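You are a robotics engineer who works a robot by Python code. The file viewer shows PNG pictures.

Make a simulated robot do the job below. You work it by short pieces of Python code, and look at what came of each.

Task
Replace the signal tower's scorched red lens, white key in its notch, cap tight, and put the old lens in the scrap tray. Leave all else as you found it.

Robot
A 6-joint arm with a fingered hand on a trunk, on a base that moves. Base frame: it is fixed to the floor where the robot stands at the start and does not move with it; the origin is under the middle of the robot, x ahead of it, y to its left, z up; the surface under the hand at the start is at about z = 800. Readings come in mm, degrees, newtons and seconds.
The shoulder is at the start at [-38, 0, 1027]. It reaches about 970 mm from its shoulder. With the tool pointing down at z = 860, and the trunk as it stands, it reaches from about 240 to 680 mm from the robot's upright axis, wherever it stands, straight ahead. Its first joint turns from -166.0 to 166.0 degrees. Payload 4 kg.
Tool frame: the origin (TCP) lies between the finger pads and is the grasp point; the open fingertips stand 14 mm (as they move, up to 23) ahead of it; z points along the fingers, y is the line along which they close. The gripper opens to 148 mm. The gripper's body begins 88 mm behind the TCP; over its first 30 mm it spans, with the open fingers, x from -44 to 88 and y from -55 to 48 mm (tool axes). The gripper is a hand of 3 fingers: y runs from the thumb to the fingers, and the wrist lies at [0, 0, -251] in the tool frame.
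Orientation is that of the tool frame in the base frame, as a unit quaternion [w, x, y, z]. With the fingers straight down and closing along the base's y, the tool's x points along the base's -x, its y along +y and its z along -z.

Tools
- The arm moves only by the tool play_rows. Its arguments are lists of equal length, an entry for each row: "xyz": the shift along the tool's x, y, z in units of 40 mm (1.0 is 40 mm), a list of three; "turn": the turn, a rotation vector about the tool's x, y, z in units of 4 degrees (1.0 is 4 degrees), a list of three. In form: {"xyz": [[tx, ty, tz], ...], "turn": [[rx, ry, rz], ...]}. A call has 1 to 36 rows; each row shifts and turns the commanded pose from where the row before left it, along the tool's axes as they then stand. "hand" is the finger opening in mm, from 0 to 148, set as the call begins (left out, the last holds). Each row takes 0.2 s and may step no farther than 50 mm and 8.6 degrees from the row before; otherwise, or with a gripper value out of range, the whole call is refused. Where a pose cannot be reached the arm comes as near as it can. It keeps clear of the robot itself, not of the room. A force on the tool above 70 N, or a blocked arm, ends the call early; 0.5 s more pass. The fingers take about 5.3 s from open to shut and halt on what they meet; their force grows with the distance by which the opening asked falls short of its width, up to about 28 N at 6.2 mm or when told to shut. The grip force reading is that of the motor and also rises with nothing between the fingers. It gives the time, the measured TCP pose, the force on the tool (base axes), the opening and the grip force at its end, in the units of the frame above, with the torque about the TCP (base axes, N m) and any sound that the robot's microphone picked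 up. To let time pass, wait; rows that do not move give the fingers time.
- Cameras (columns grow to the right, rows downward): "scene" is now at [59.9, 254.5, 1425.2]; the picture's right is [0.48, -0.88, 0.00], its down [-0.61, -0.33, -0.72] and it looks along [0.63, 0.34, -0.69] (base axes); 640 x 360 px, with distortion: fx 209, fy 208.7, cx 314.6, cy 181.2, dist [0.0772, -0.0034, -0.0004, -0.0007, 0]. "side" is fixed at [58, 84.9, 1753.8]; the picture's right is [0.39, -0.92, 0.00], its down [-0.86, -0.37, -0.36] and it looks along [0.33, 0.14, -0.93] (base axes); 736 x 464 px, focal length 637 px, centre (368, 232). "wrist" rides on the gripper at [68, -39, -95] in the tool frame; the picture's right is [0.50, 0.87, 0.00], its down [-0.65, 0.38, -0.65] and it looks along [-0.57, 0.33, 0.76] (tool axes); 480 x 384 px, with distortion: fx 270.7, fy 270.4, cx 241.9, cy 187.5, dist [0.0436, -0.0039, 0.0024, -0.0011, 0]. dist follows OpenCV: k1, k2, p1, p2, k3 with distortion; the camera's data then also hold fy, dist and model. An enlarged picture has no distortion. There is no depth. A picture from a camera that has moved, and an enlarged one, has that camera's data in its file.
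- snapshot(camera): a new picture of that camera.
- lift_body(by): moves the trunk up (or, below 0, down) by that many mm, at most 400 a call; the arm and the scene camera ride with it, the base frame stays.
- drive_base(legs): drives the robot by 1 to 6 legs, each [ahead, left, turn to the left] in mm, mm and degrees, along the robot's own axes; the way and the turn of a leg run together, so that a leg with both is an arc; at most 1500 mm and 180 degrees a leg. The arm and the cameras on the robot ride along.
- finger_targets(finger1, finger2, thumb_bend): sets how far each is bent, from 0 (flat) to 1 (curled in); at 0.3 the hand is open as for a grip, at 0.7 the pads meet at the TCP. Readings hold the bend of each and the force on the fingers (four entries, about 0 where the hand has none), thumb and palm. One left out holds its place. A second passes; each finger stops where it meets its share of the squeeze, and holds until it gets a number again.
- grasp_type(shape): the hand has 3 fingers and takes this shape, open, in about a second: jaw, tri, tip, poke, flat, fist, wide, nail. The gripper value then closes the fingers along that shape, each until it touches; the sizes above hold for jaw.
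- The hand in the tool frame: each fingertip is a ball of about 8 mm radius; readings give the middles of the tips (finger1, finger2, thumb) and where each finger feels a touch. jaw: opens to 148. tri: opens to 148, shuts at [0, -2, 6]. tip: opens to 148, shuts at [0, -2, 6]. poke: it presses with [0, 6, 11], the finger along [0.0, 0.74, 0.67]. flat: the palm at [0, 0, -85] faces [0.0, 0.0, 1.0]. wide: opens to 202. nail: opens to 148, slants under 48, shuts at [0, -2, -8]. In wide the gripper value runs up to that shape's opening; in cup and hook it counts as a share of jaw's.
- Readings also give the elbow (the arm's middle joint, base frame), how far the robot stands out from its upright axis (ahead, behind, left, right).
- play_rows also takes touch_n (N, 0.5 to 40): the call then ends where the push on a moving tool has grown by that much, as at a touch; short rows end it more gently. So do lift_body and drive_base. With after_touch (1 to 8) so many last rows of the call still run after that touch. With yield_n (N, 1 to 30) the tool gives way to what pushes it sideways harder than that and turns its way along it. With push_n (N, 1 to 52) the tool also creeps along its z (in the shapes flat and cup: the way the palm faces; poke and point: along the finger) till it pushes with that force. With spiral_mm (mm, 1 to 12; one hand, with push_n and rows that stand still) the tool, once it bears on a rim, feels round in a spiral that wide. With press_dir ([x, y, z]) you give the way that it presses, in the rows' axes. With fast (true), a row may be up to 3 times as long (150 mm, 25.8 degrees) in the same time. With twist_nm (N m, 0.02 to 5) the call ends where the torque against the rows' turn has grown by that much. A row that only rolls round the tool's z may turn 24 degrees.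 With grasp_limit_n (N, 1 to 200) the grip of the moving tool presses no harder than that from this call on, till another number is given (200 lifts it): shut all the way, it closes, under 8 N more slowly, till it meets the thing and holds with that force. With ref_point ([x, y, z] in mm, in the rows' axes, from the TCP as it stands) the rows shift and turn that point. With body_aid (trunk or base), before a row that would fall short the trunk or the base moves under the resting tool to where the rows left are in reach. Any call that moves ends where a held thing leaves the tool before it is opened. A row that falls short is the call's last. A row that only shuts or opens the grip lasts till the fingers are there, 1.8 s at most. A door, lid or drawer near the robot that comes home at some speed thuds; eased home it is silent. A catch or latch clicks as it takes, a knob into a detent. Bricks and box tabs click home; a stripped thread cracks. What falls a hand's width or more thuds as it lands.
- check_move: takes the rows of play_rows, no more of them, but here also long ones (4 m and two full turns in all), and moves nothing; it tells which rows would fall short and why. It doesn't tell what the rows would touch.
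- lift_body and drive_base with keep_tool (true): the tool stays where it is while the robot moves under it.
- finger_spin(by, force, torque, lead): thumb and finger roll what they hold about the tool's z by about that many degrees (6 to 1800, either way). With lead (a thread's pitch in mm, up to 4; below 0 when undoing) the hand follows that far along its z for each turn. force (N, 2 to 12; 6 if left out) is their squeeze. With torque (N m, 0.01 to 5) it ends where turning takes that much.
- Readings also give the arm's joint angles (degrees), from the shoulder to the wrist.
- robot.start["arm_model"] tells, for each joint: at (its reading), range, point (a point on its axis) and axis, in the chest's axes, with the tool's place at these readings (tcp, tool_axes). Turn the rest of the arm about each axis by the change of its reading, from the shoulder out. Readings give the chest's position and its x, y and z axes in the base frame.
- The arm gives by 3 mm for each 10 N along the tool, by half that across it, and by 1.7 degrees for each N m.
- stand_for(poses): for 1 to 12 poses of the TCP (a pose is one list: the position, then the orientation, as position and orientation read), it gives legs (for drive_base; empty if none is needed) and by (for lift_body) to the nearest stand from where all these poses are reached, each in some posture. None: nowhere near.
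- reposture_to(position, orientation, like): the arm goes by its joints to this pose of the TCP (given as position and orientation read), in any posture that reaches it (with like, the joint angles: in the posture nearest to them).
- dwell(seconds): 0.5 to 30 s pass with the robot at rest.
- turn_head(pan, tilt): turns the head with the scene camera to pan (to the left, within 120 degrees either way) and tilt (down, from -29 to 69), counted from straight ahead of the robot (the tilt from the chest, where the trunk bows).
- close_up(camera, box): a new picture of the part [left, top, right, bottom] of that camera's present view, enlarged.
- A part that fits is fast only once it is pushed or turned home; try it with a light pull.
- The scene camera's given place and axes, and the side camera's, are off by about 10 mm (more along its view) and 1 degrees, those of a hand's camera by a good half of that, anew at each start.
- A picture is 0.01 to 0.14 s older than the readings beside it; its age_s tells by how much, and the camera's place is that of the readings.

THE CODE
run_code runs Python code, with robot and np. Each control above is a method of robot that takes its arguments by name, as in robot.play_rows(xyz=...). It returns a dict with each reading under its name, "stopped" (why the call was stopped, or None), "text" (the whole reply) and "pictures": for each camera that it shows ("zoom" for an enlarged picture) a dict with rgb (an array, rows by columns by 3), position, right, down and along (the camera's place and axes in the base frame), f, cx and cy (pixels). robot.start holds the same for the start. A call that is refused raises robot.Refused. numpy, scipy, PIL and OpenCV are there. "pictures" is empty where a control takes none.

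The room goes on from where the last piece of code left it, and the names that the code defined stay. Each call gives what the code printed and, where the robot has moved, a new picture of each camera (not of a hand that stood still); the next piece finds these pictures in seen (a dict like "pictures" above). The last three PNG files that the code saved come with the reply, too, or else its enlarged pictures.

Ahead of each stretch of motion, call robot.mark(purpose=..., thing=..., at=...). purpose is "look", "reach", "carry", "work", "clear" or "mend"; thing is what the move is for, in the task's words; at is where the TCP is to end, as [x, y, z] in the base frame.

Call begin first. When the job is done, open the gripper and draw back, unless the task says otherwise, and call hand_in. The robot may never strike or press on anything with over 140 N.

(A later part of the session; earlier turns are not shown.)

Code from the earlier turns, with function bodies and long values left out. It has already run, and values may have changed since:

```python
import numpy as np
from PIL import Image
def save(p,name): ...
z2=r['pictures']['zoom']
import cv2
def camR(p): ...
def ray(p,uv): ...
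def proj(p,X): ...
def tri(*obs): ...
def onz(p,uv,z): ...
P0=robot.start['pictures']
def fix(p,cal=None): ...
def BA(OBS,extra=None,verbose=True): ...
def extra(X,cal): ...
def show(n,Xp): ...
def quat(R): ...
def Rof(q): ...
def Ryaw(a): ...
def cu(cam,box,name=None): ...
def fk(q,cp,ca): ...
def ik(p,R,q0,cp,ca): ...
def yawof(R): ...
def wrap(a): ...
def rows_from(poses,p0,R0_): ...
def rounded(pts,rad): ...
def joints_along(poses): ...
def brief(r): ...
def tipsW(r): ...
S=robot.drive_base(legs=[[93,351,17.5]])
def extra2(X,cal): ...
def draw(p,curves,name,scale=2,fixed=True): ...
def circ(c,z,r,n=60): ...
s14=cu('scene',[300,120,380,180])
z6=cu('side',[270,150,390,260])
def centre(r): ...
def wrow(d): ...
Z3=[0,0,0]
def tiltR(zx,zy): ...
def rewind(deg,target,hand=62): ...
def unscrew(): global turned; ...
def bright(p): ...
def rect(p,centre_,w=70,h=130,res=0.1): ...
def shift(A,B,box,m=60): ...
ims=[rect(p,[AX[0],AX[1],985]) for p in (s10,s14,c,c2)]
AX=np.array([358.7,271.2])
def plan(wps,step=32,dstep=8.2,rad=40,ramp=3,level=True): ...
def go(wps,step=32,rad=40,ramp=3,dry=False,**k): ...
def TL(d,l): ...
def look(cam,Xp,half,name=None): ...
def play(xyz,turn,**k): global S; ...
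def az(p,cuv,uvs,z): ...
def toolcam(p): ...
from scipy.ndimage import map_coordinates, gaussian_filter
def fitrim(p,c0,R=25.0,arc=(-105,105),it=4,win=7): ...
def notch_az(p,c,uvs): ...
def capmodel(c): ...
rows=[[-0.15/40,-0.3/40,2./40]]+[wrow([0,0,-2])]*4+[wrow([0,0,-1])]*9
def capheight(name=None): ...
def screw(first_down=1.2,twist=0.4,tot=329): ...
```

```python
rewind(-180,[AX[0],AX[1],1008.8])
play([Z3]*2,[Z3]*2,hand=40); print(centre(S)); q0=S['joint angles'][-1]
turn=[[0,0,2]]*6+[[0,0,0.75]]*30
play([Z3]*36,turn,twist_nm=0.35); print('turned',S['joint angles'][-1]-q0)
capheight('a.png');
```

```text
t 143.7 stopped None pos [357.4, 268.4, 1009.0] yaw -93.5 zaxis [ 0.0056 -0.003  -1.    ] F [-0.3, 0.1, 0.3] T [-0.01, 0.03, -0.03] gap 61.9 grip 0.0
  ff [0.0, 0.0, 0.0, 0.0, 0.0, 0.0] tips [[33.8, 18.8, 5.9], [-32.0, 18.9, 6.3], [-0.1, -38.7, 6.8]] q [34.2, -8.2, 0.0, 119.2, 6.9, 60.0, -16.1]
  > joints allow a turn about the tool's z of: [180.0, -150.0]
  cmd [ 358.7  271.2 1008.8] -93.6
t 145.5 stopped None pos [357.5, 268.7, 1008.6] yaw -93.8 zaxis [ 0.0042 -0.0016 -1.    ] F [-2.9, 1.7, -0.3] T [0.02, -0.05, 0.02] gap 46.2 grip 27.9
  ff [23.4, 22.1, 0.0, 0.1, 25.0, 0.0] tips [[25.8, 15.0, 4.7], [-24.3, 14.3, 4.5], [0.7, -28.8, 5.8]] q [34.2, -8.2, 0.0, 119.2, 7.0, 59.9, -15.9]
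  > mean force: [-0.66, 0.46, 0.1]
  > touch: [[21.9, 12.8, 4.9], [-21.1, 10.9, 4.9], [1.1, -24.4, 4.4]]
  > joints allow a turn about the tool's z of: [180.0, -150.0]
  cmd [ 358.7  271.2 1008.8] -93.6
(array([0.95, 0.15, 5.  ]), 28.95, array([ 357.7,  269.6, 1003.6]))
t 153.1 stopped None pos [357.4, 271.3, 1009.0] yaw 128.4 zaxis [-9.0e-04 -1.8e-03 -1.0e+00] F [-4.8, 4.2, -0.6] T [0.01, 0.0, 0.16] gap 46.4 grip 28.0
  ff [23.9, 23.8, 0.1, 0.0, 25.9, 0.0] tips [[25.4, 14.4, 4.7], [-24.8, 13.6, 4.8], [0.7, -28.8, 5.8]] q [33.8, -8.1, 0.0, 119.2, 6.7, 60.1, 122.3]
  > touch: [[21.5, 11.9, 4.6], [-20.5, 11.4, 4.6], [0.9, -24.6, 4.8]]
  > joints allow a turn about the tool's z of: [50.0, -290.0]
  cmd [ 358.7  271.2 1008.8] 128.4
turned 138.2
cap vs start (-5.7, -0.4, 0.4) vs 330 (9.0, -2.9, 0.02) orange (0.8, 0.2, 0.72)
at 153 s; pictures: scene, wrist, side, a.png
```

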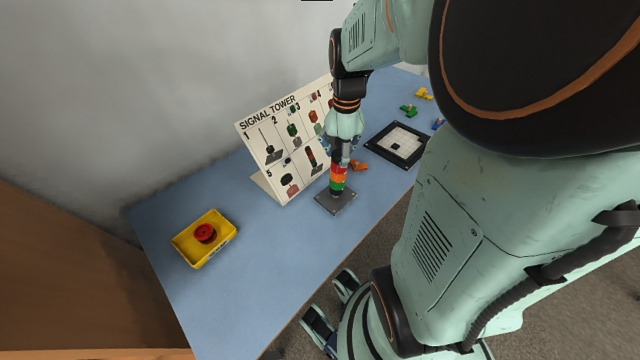

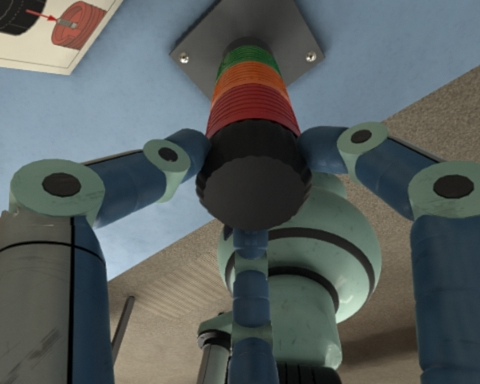

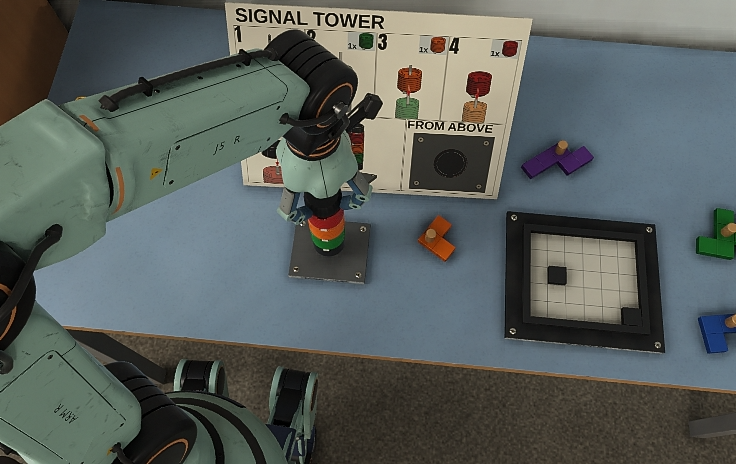

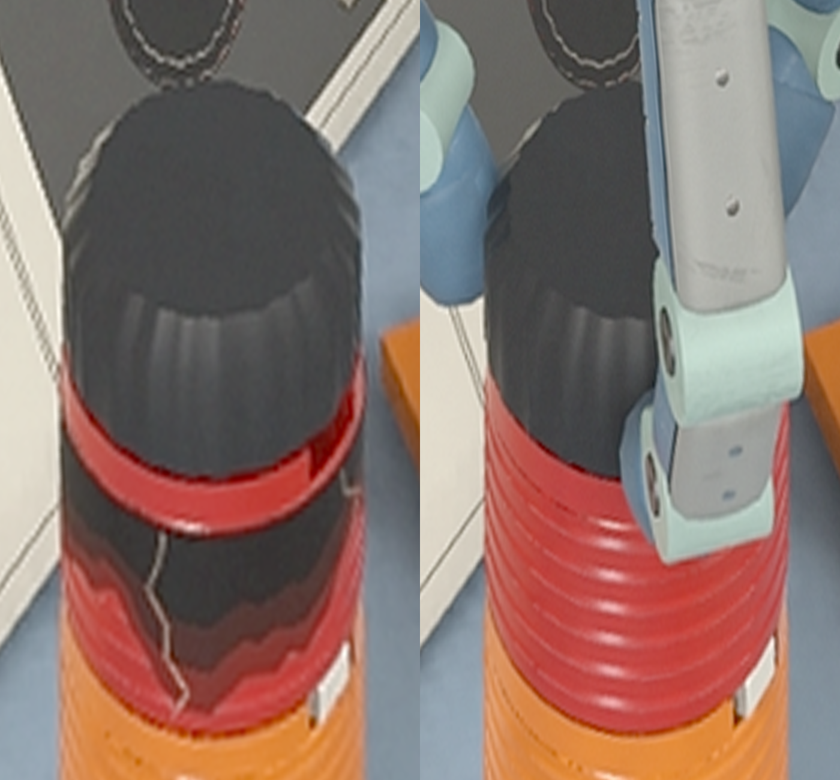

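```python
play([Z3]*8,[[0,0,0.5]]*8,twist_nm=0.25); print('turned',S['joint angles'][-1]-q0)
a=cu('wrist',[150,70,350,250],'a.png')
```

```text
t 155.0 stopped None pos [357.6, 271.5, 1009.0] yaw 113.0 zaxis [ 0.0022 -0.0039 -1.    ] F [-2.6, 4.3, -0.2] T [0.05, 0.06, 0.24] gap 46.3 grip 28.0
  ff [24.2, 23.3, 0.0, 0.1, 26.4, 0.1] tips [[25.4, 14.4, 4.7], [-24.8, 13.6, 4.8], [0.7, -28.8, 5.8]] q [33.8, -8.2, 0.0, 119.3, 6.7, 59.9, 137.9]
  > touch: [[21.8, 12.2, 5.1], [-20.4, 11.5, 5.3], [-0.1, -25.2, 5.1]]
  > joints allow a turn about the tool's z of: [30.0, -310.0]
  cmd [ 358.7  271.2 1008.8] 112.4
turned 153.8
at 155 s; pictures: scene, wrist, side, a.png
```

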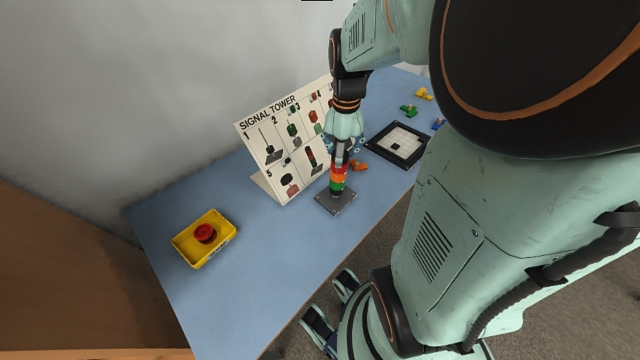

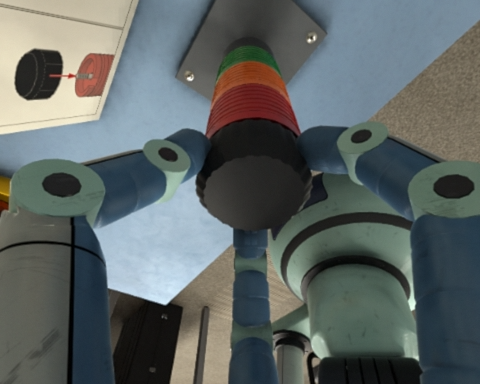

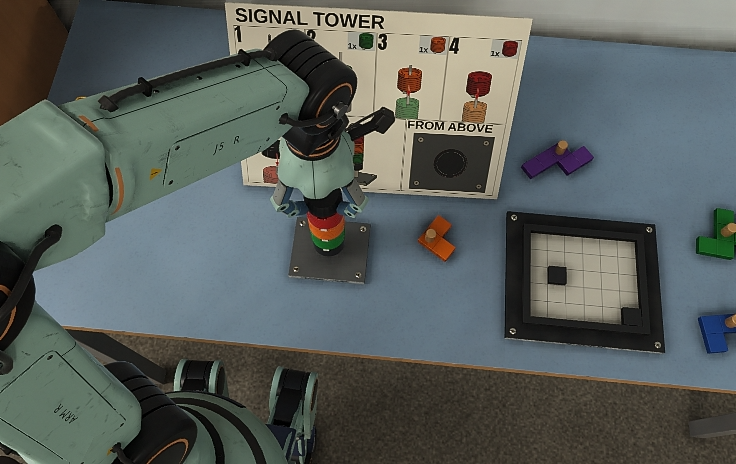

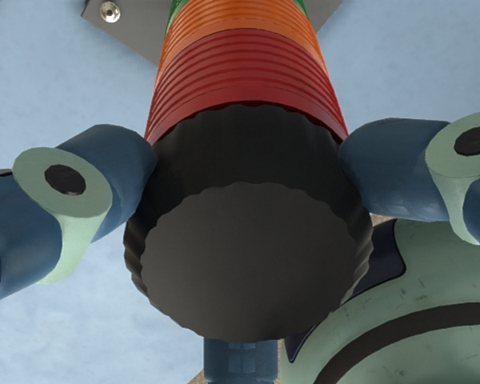

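```python
play([Z3]*14,[[0,0,0.5]]*14,twist_nm=0.22); print('turned',S['joint angles'][-1]-q0)
a2=cu('wrist',[150,70,350,250])
Image.fromarray(np.hstack([bright(a)[:,90:400],bright(a2)[:,90:400]])).resize((1240,768),Image.BICUBIC).save('a.png')
```

```text
t 160.0 stopped None pos [358.4, 272.2, 1007.8] yaw 85.1 zaxis [ 0.0012 -0.0043 -1.    ] F [-1.6, 4.6, -1.2] T [0.06, 0.08, 0.48] gap 46.2 grip 27.8
  ff [24.6, 24.9, 0.0, 0.0, 26.4, 0.0] tips [[25.4, 14.4, 4.7], [-24.3, 14.5, 4.8], [0.7, -28.8, 5.8]] q [33.7, -8.2, 0.0, 119.3, 6.8, 59.9, 165.8]
  > touch: [[21.4, 12.6, 5.2], [-21.3, 10.4, 5.6], [0.6, -24.8, 4.5]]
  > joints allow a turn about the tool's z of: [0.0, -330.0]
  cmd [ 358.7  271.2 1008.8] 84.4
turned 181.70000000000002
at 160 s; pictures: scene, wrist, side, a.png
```

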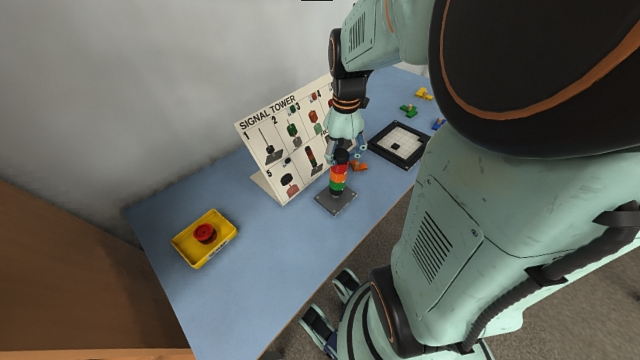

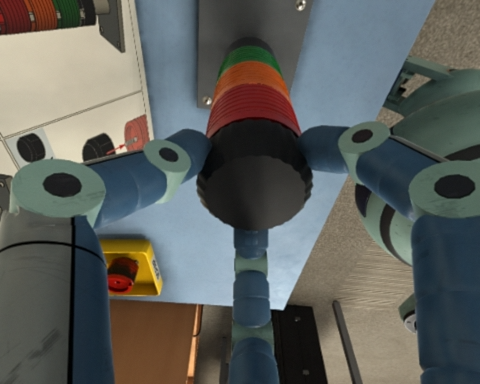

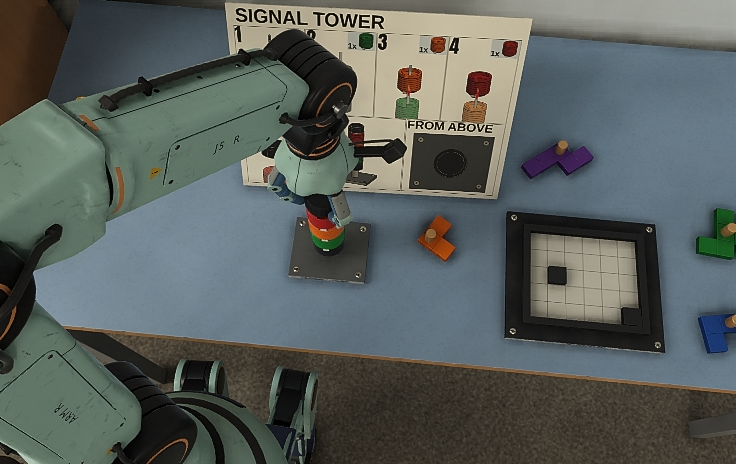

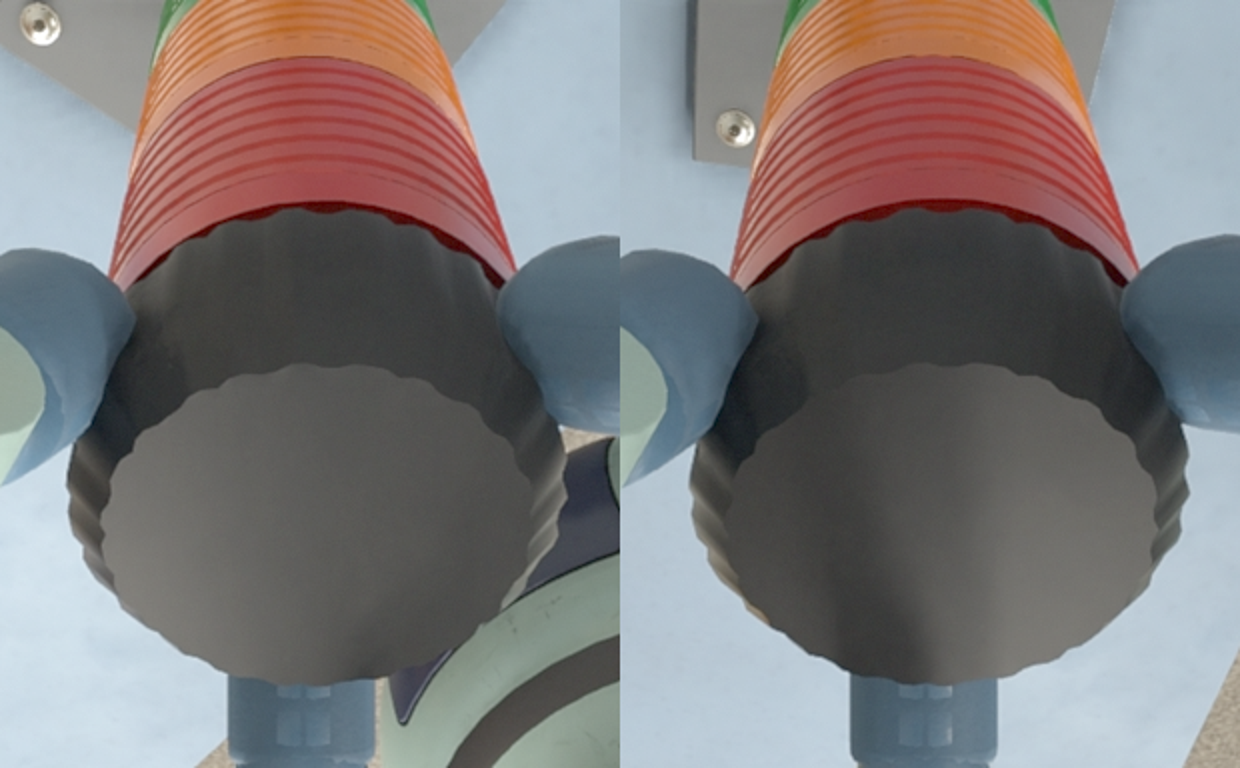

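```python
robot.mark(purpose="clear",thing="signal tower's cap",at=[358.7,271.2,1009])
play([Z3]*2,[Z3]*2,hand=66)
zs=[cu('side',[270,150,390,260]) for i in range(4)]
ss=[cu('scene',[300,120,380,180]) for i in range(2)]
Image.fromarray(np.hstack([bright(z6)[160:400,230:450],bright(zs[0])[160:400,230:450]])).resize((1320,720),Image.BICUBIC).save('a.png')
Image.fromarray(np.hstack([bright(s14)[140:340,230:410],bright(ss[0])[140:340,230:410]])).resize((1296,720),Image.BICUBIC).save('b.png')
def edge_prof(p,z,rr,angs,chan):
    q=fix(p); im=chan(np.asarray(p['rgb']).astype(float)); im=gaussian_filter(im,0.7); out=[]
    rs=np.arange(rr[0],rr[1],0.02)
    for a_ in np.radians(angs):
        uv=proj(q,np.c_[359.5+rs*np.cos(a_),269.7+rs*np.sin(a_),np.full(len(rs),z)])
        g=np.abs(np.gradient(map_coordinates(im,[uv[:,1],uv[:,0]],order=3))); out.append(rs[np.argmax(g)])
    return np.array(out)
angs=np.arange(140,236,0.5)
import matplotlib; matplotlib.use('Agg')
import matplotlib.pyplot as plt
plt.figure(figsize=(10,5))
for p,l in [(z2,'start z2'),(z6,'start z6'),(zs[0],'now'),(zs[1],'now2')]:
    e=edge_prof(p,994,(23,26.3),angs,lambda im:im[...,0]); plt.plot(angs,e,label=l); print(l,e[(angs>=150)&(angs<180)].mean().round(3),e[(angs>=217)&(angs<232)].mean().round(3))
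plt.legend(); plt.savefig('c.png')
```

```text
t 162.1 stopped None pos [358.6, 271.8, 1007.0] yaw 84.6 zaxis [ 0.004  -0.0044 -1.    ] F [-0.4, 0.8, 0.1] T [-0.01, 0.01, 0.01] gap 66.5 grip 0.1
  ff [0.0, 0.0, 0.0, 0.0, 0.0, 0.0] tips [[36.2, 19.7, 6.1], [-36.0, 21.1, 6.7], [-0.2, -41.1, 6.2]] q [33.6, -8.2, 0.0, 119.5, 6.7, 59.6, 166.4]
  > mean force: [-0.46, 0.27, -0.23]
  > joints allow a turn about the tool's z of: [0.0, -340.0]
  cmd [ 358.7  271.2 1008.8] 84.4
Traceback (most recent call last):
  File "code46", line 15, in <module>
    import matplotlib; matplotlib.use('Agg')
    ^^^^^^^^^^^^^^^^^
ModuleNotFoundError: No module named 'matplotlib'
at 162 s; pictures: scene, wrist, side, a.png, b.png
```

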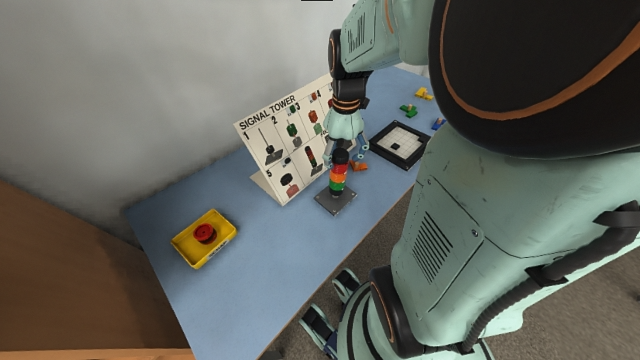

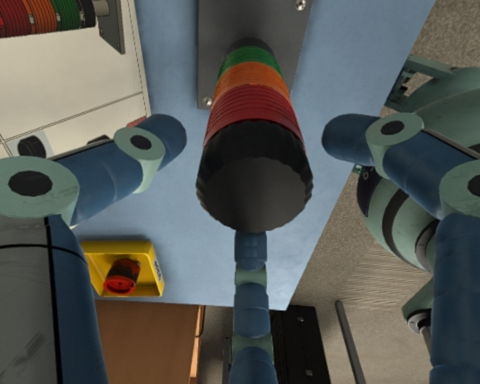

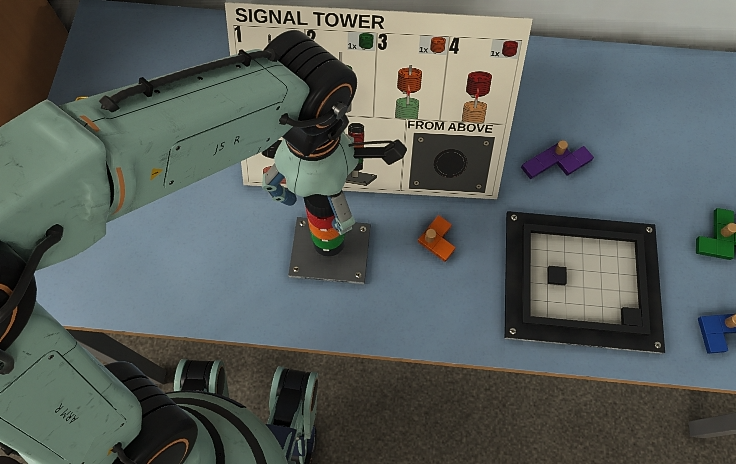

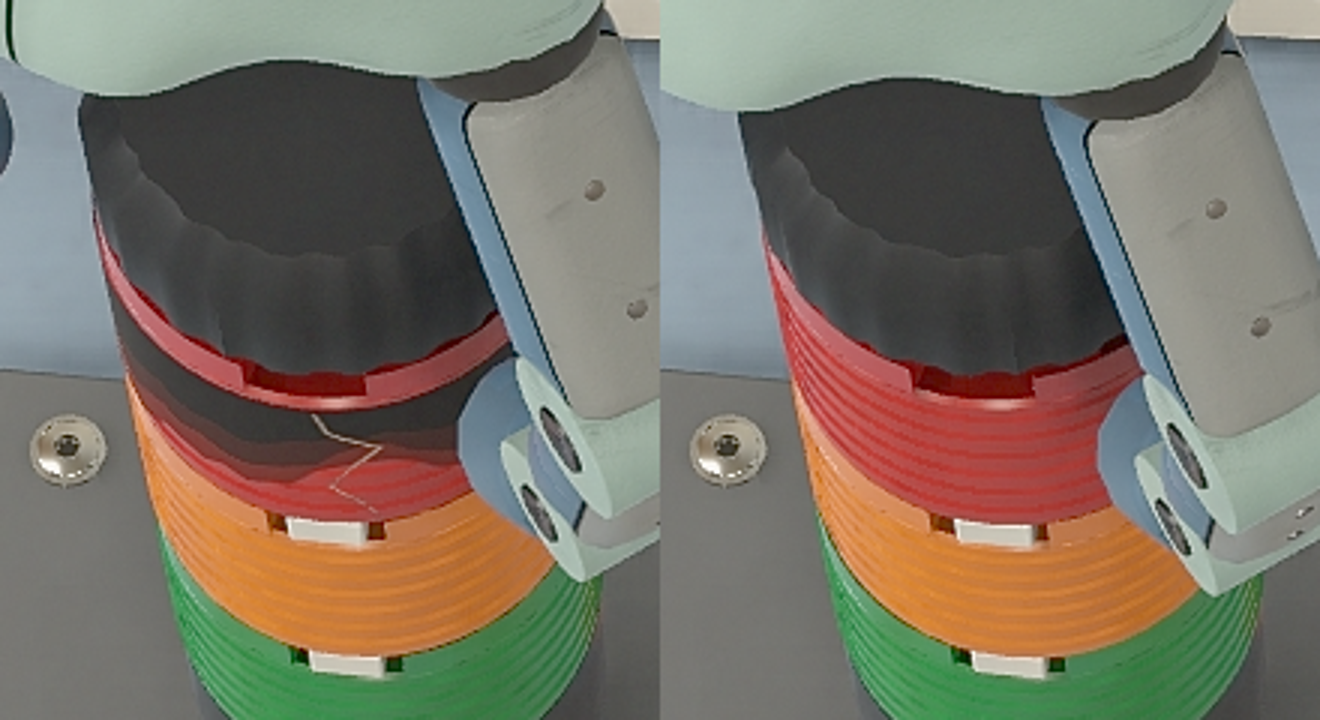

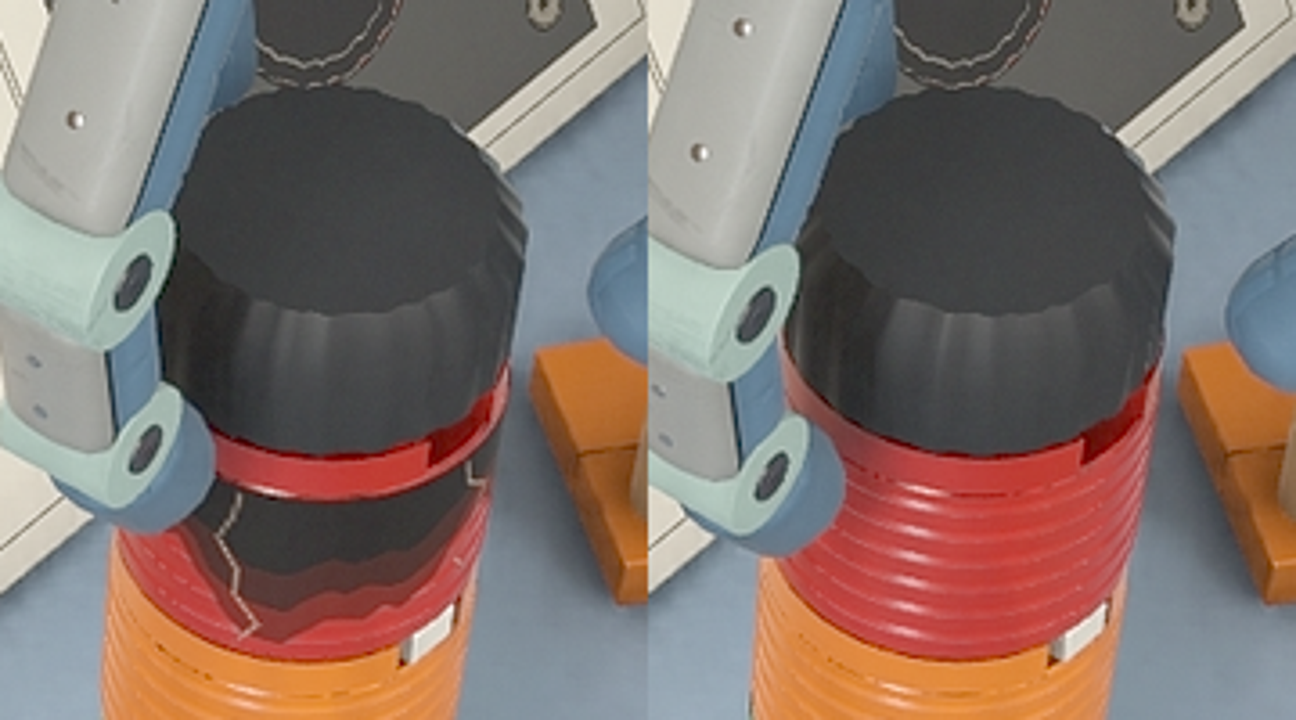

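```python
gray=lambda im: im.mean(2); redc=lambda im: im[...,0]
def edge_prof(p,z,rr,angs,chan,sg=1.0):
    q=fix(p); im=gaussian_filter(chan(np.asarray(p['rgb']).astype(float)),sg); rs=np.arange(rr[0],rr[1],0.02); M=[]
    for a_ in np.radians(angs):
        uv=proj(q,np.c_[359.5+rs*np.cos(a_),269.7+rs*np.sin(a_),np.full(len(rs),z)])
        M.append(map_coordinates(im,[uv[:,1],uv[:,0]],order=3))
    M=gaussian_filter(np.array(M),(2,0)); return rs[np.argmax(np.gradient(M,axis=1),axis=1)]
for p,l in [(z6,'start z6')]+[(z,'now') for z in zs]:
    e1=edge_prof(p,1014,(19,22.5),np.arange(160,220,0.5),gray); e2=edge_prof(p,994,(23,25.6),np.arange(190,205,0.25),redc)
    print(l,'top edge',e1.mean().round(3),e1.std().round(2),'bottom edge in notch',e2.mean().round(3),e2.std().round(2))
# background check
def sub(A,B,box):
    x0,y0,x1,y1=box; a_=np.asarray(A['rgb']).mean(2)[y0:y1,x0:x1].astype(np.float32); b_=np.asarray(B['rgb']).mean(2)[y0:y1,x0:x1].astype(np.float32)
    W=np.eye(2,3,dtype=np.float32); cc,W=cv2.findTransformECC(a_,b_,W,cv2.MOTION_TRANSLATION); return W[:,2].round(2)
print('bg side',sub(z6,zs[0],(235,290,272,330)),'bg scene',sub(s14,ss[0],(100,140,210,330)),sub(s14,ss[0],(365,120,415,165)))
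for p,l in [(s14,'start')]+[(dict(s14,rgb=z['rgb']),'now') for z in ss]:
    e1=edge_prof(p,1014,(18,24),np.arange(125,185,0.5),gray); print(l,e1.mean().round(3),e1.std().round(2))
d=np.array([359.5,269.7,1004])-fix(z6)['position']; print('radial mm per mm of sinking (side)',np.hypot(*d[:2])/-d[2])
```

```text
start z6 top edge 19.734 0.3 bottom edge in notch 23.984 0.22
now top edge 19.783 0.33 bottom edge in notch 24.018 0.32
now top edge 19.781 0.34 bottom edge in notch 23.999 0.31
now top edge 19.785 0.34 bottom edge in notch 24.032 0.31
now top edge 19.785 0.33 bottom edge in notch 24.018 0.31
bg side [-0.01 -0.02] bg scene [ 0.01 -0.01] [-0.03  0.01]
start 18.291 0.2
now 18.397 0.29
now 18.396 0.29
radial mm per mm of sinking (side) 0.46679692869715056
at 162 s; pictures: none, as the robot has not moved
```

```python
E=TL(440,70)
robot.mark(purpose="clear",thing="signal tower",at=[float(E[0]),float(E[1]),1150])
go([[*AX,1075,5],[*E,1150,20]],rad=30,hand=90)
a=look('side',[*AX,940],55,'a.png'); b=cu('scene',[160,195,250,275],'b.png')
now=robot.snapshot(camera='side')['pictures']['side']
Image.fromarray((0.5*np.asarray(now['rgb'])+0.5*np.asarray(P0['side']['rgb'])).astype(np.uint8)).resize((1472,928),Image.BICUBIC).save('c.png')
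```

```text
t 164.1 stopped None pos [398.2, 199.7, 1151.4] yaw 104.2 zaxis [ 0.0021  0.006  -1.    ] F [-0.1, 0.4, 0.4] T [0.02, 0.05, 0.0] gap 89.4 grip 0.0
  ff [0.1, 0.1, 0.1, 0.1, 0.1, 0.0] tips [[46.3, 26.6, 5.9], [-45.8, 25.9, 6.3], [0.0, -53.5, 6.0]] q [45.7, -2.5, 0.0, 89.6, 7.9, 85.4, 137.5]
  > joints allow a turn about the tool's z of: [30.0, -310.0]
  cmd [ 398.6  199.1 1150. ] 104.4
at 164 s; pictures: scene, wrist, side, a.png, b.png, c.png
```

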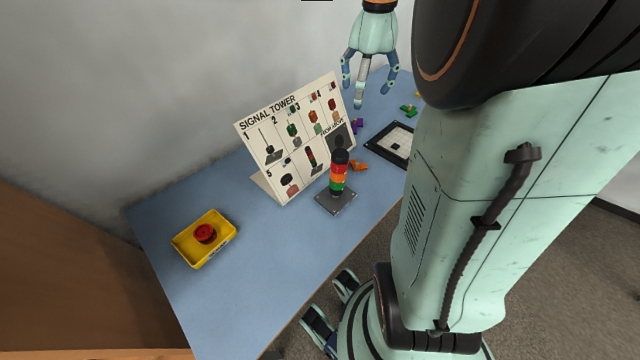

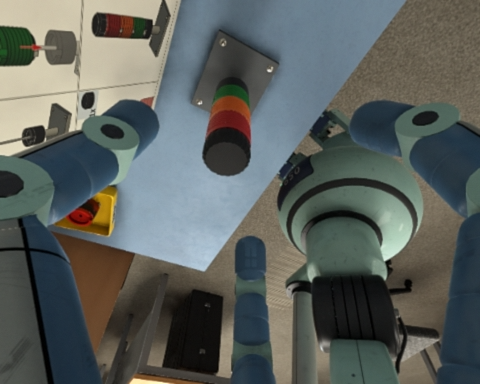

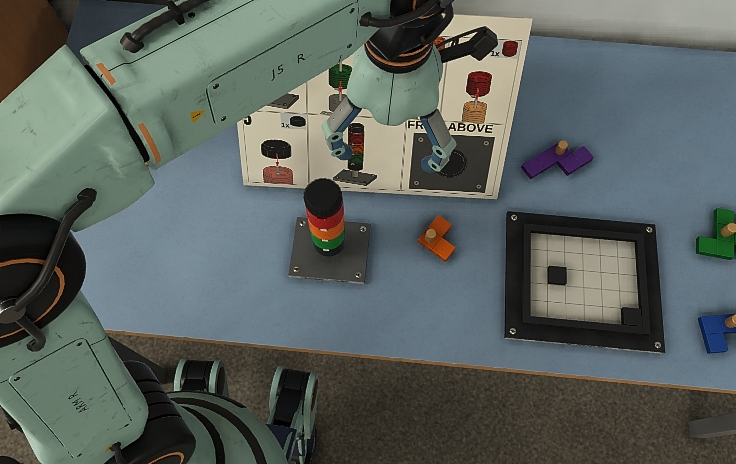

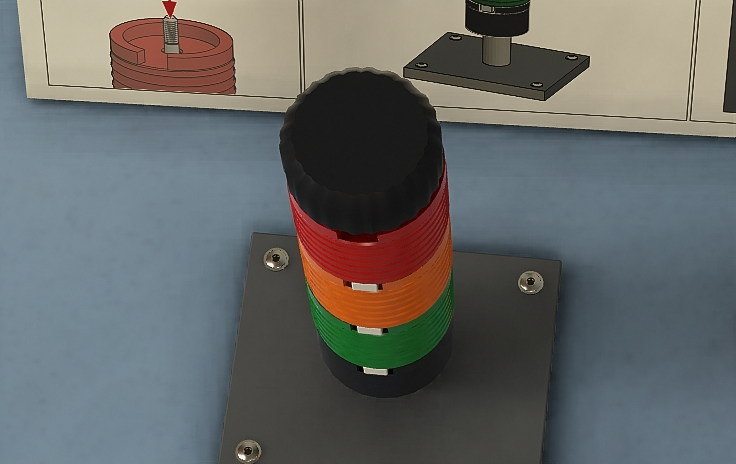

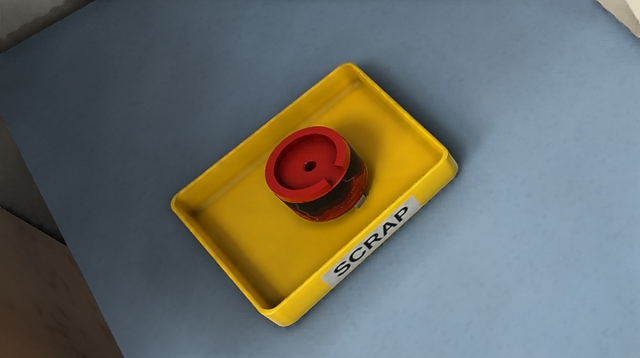

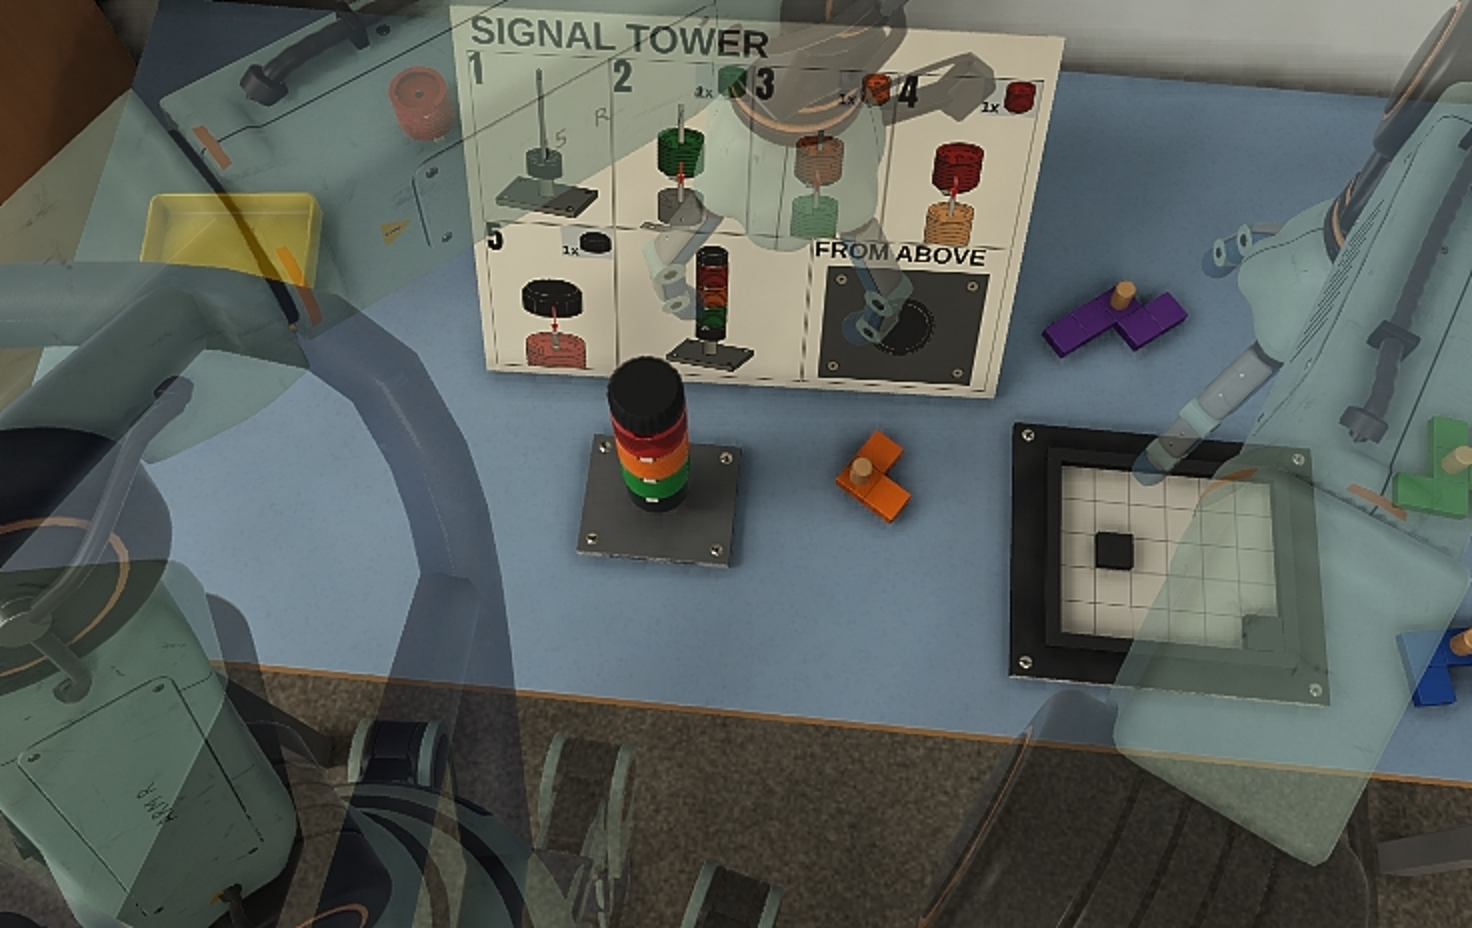

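Request:
hand_in()

```text
Handed in.
```

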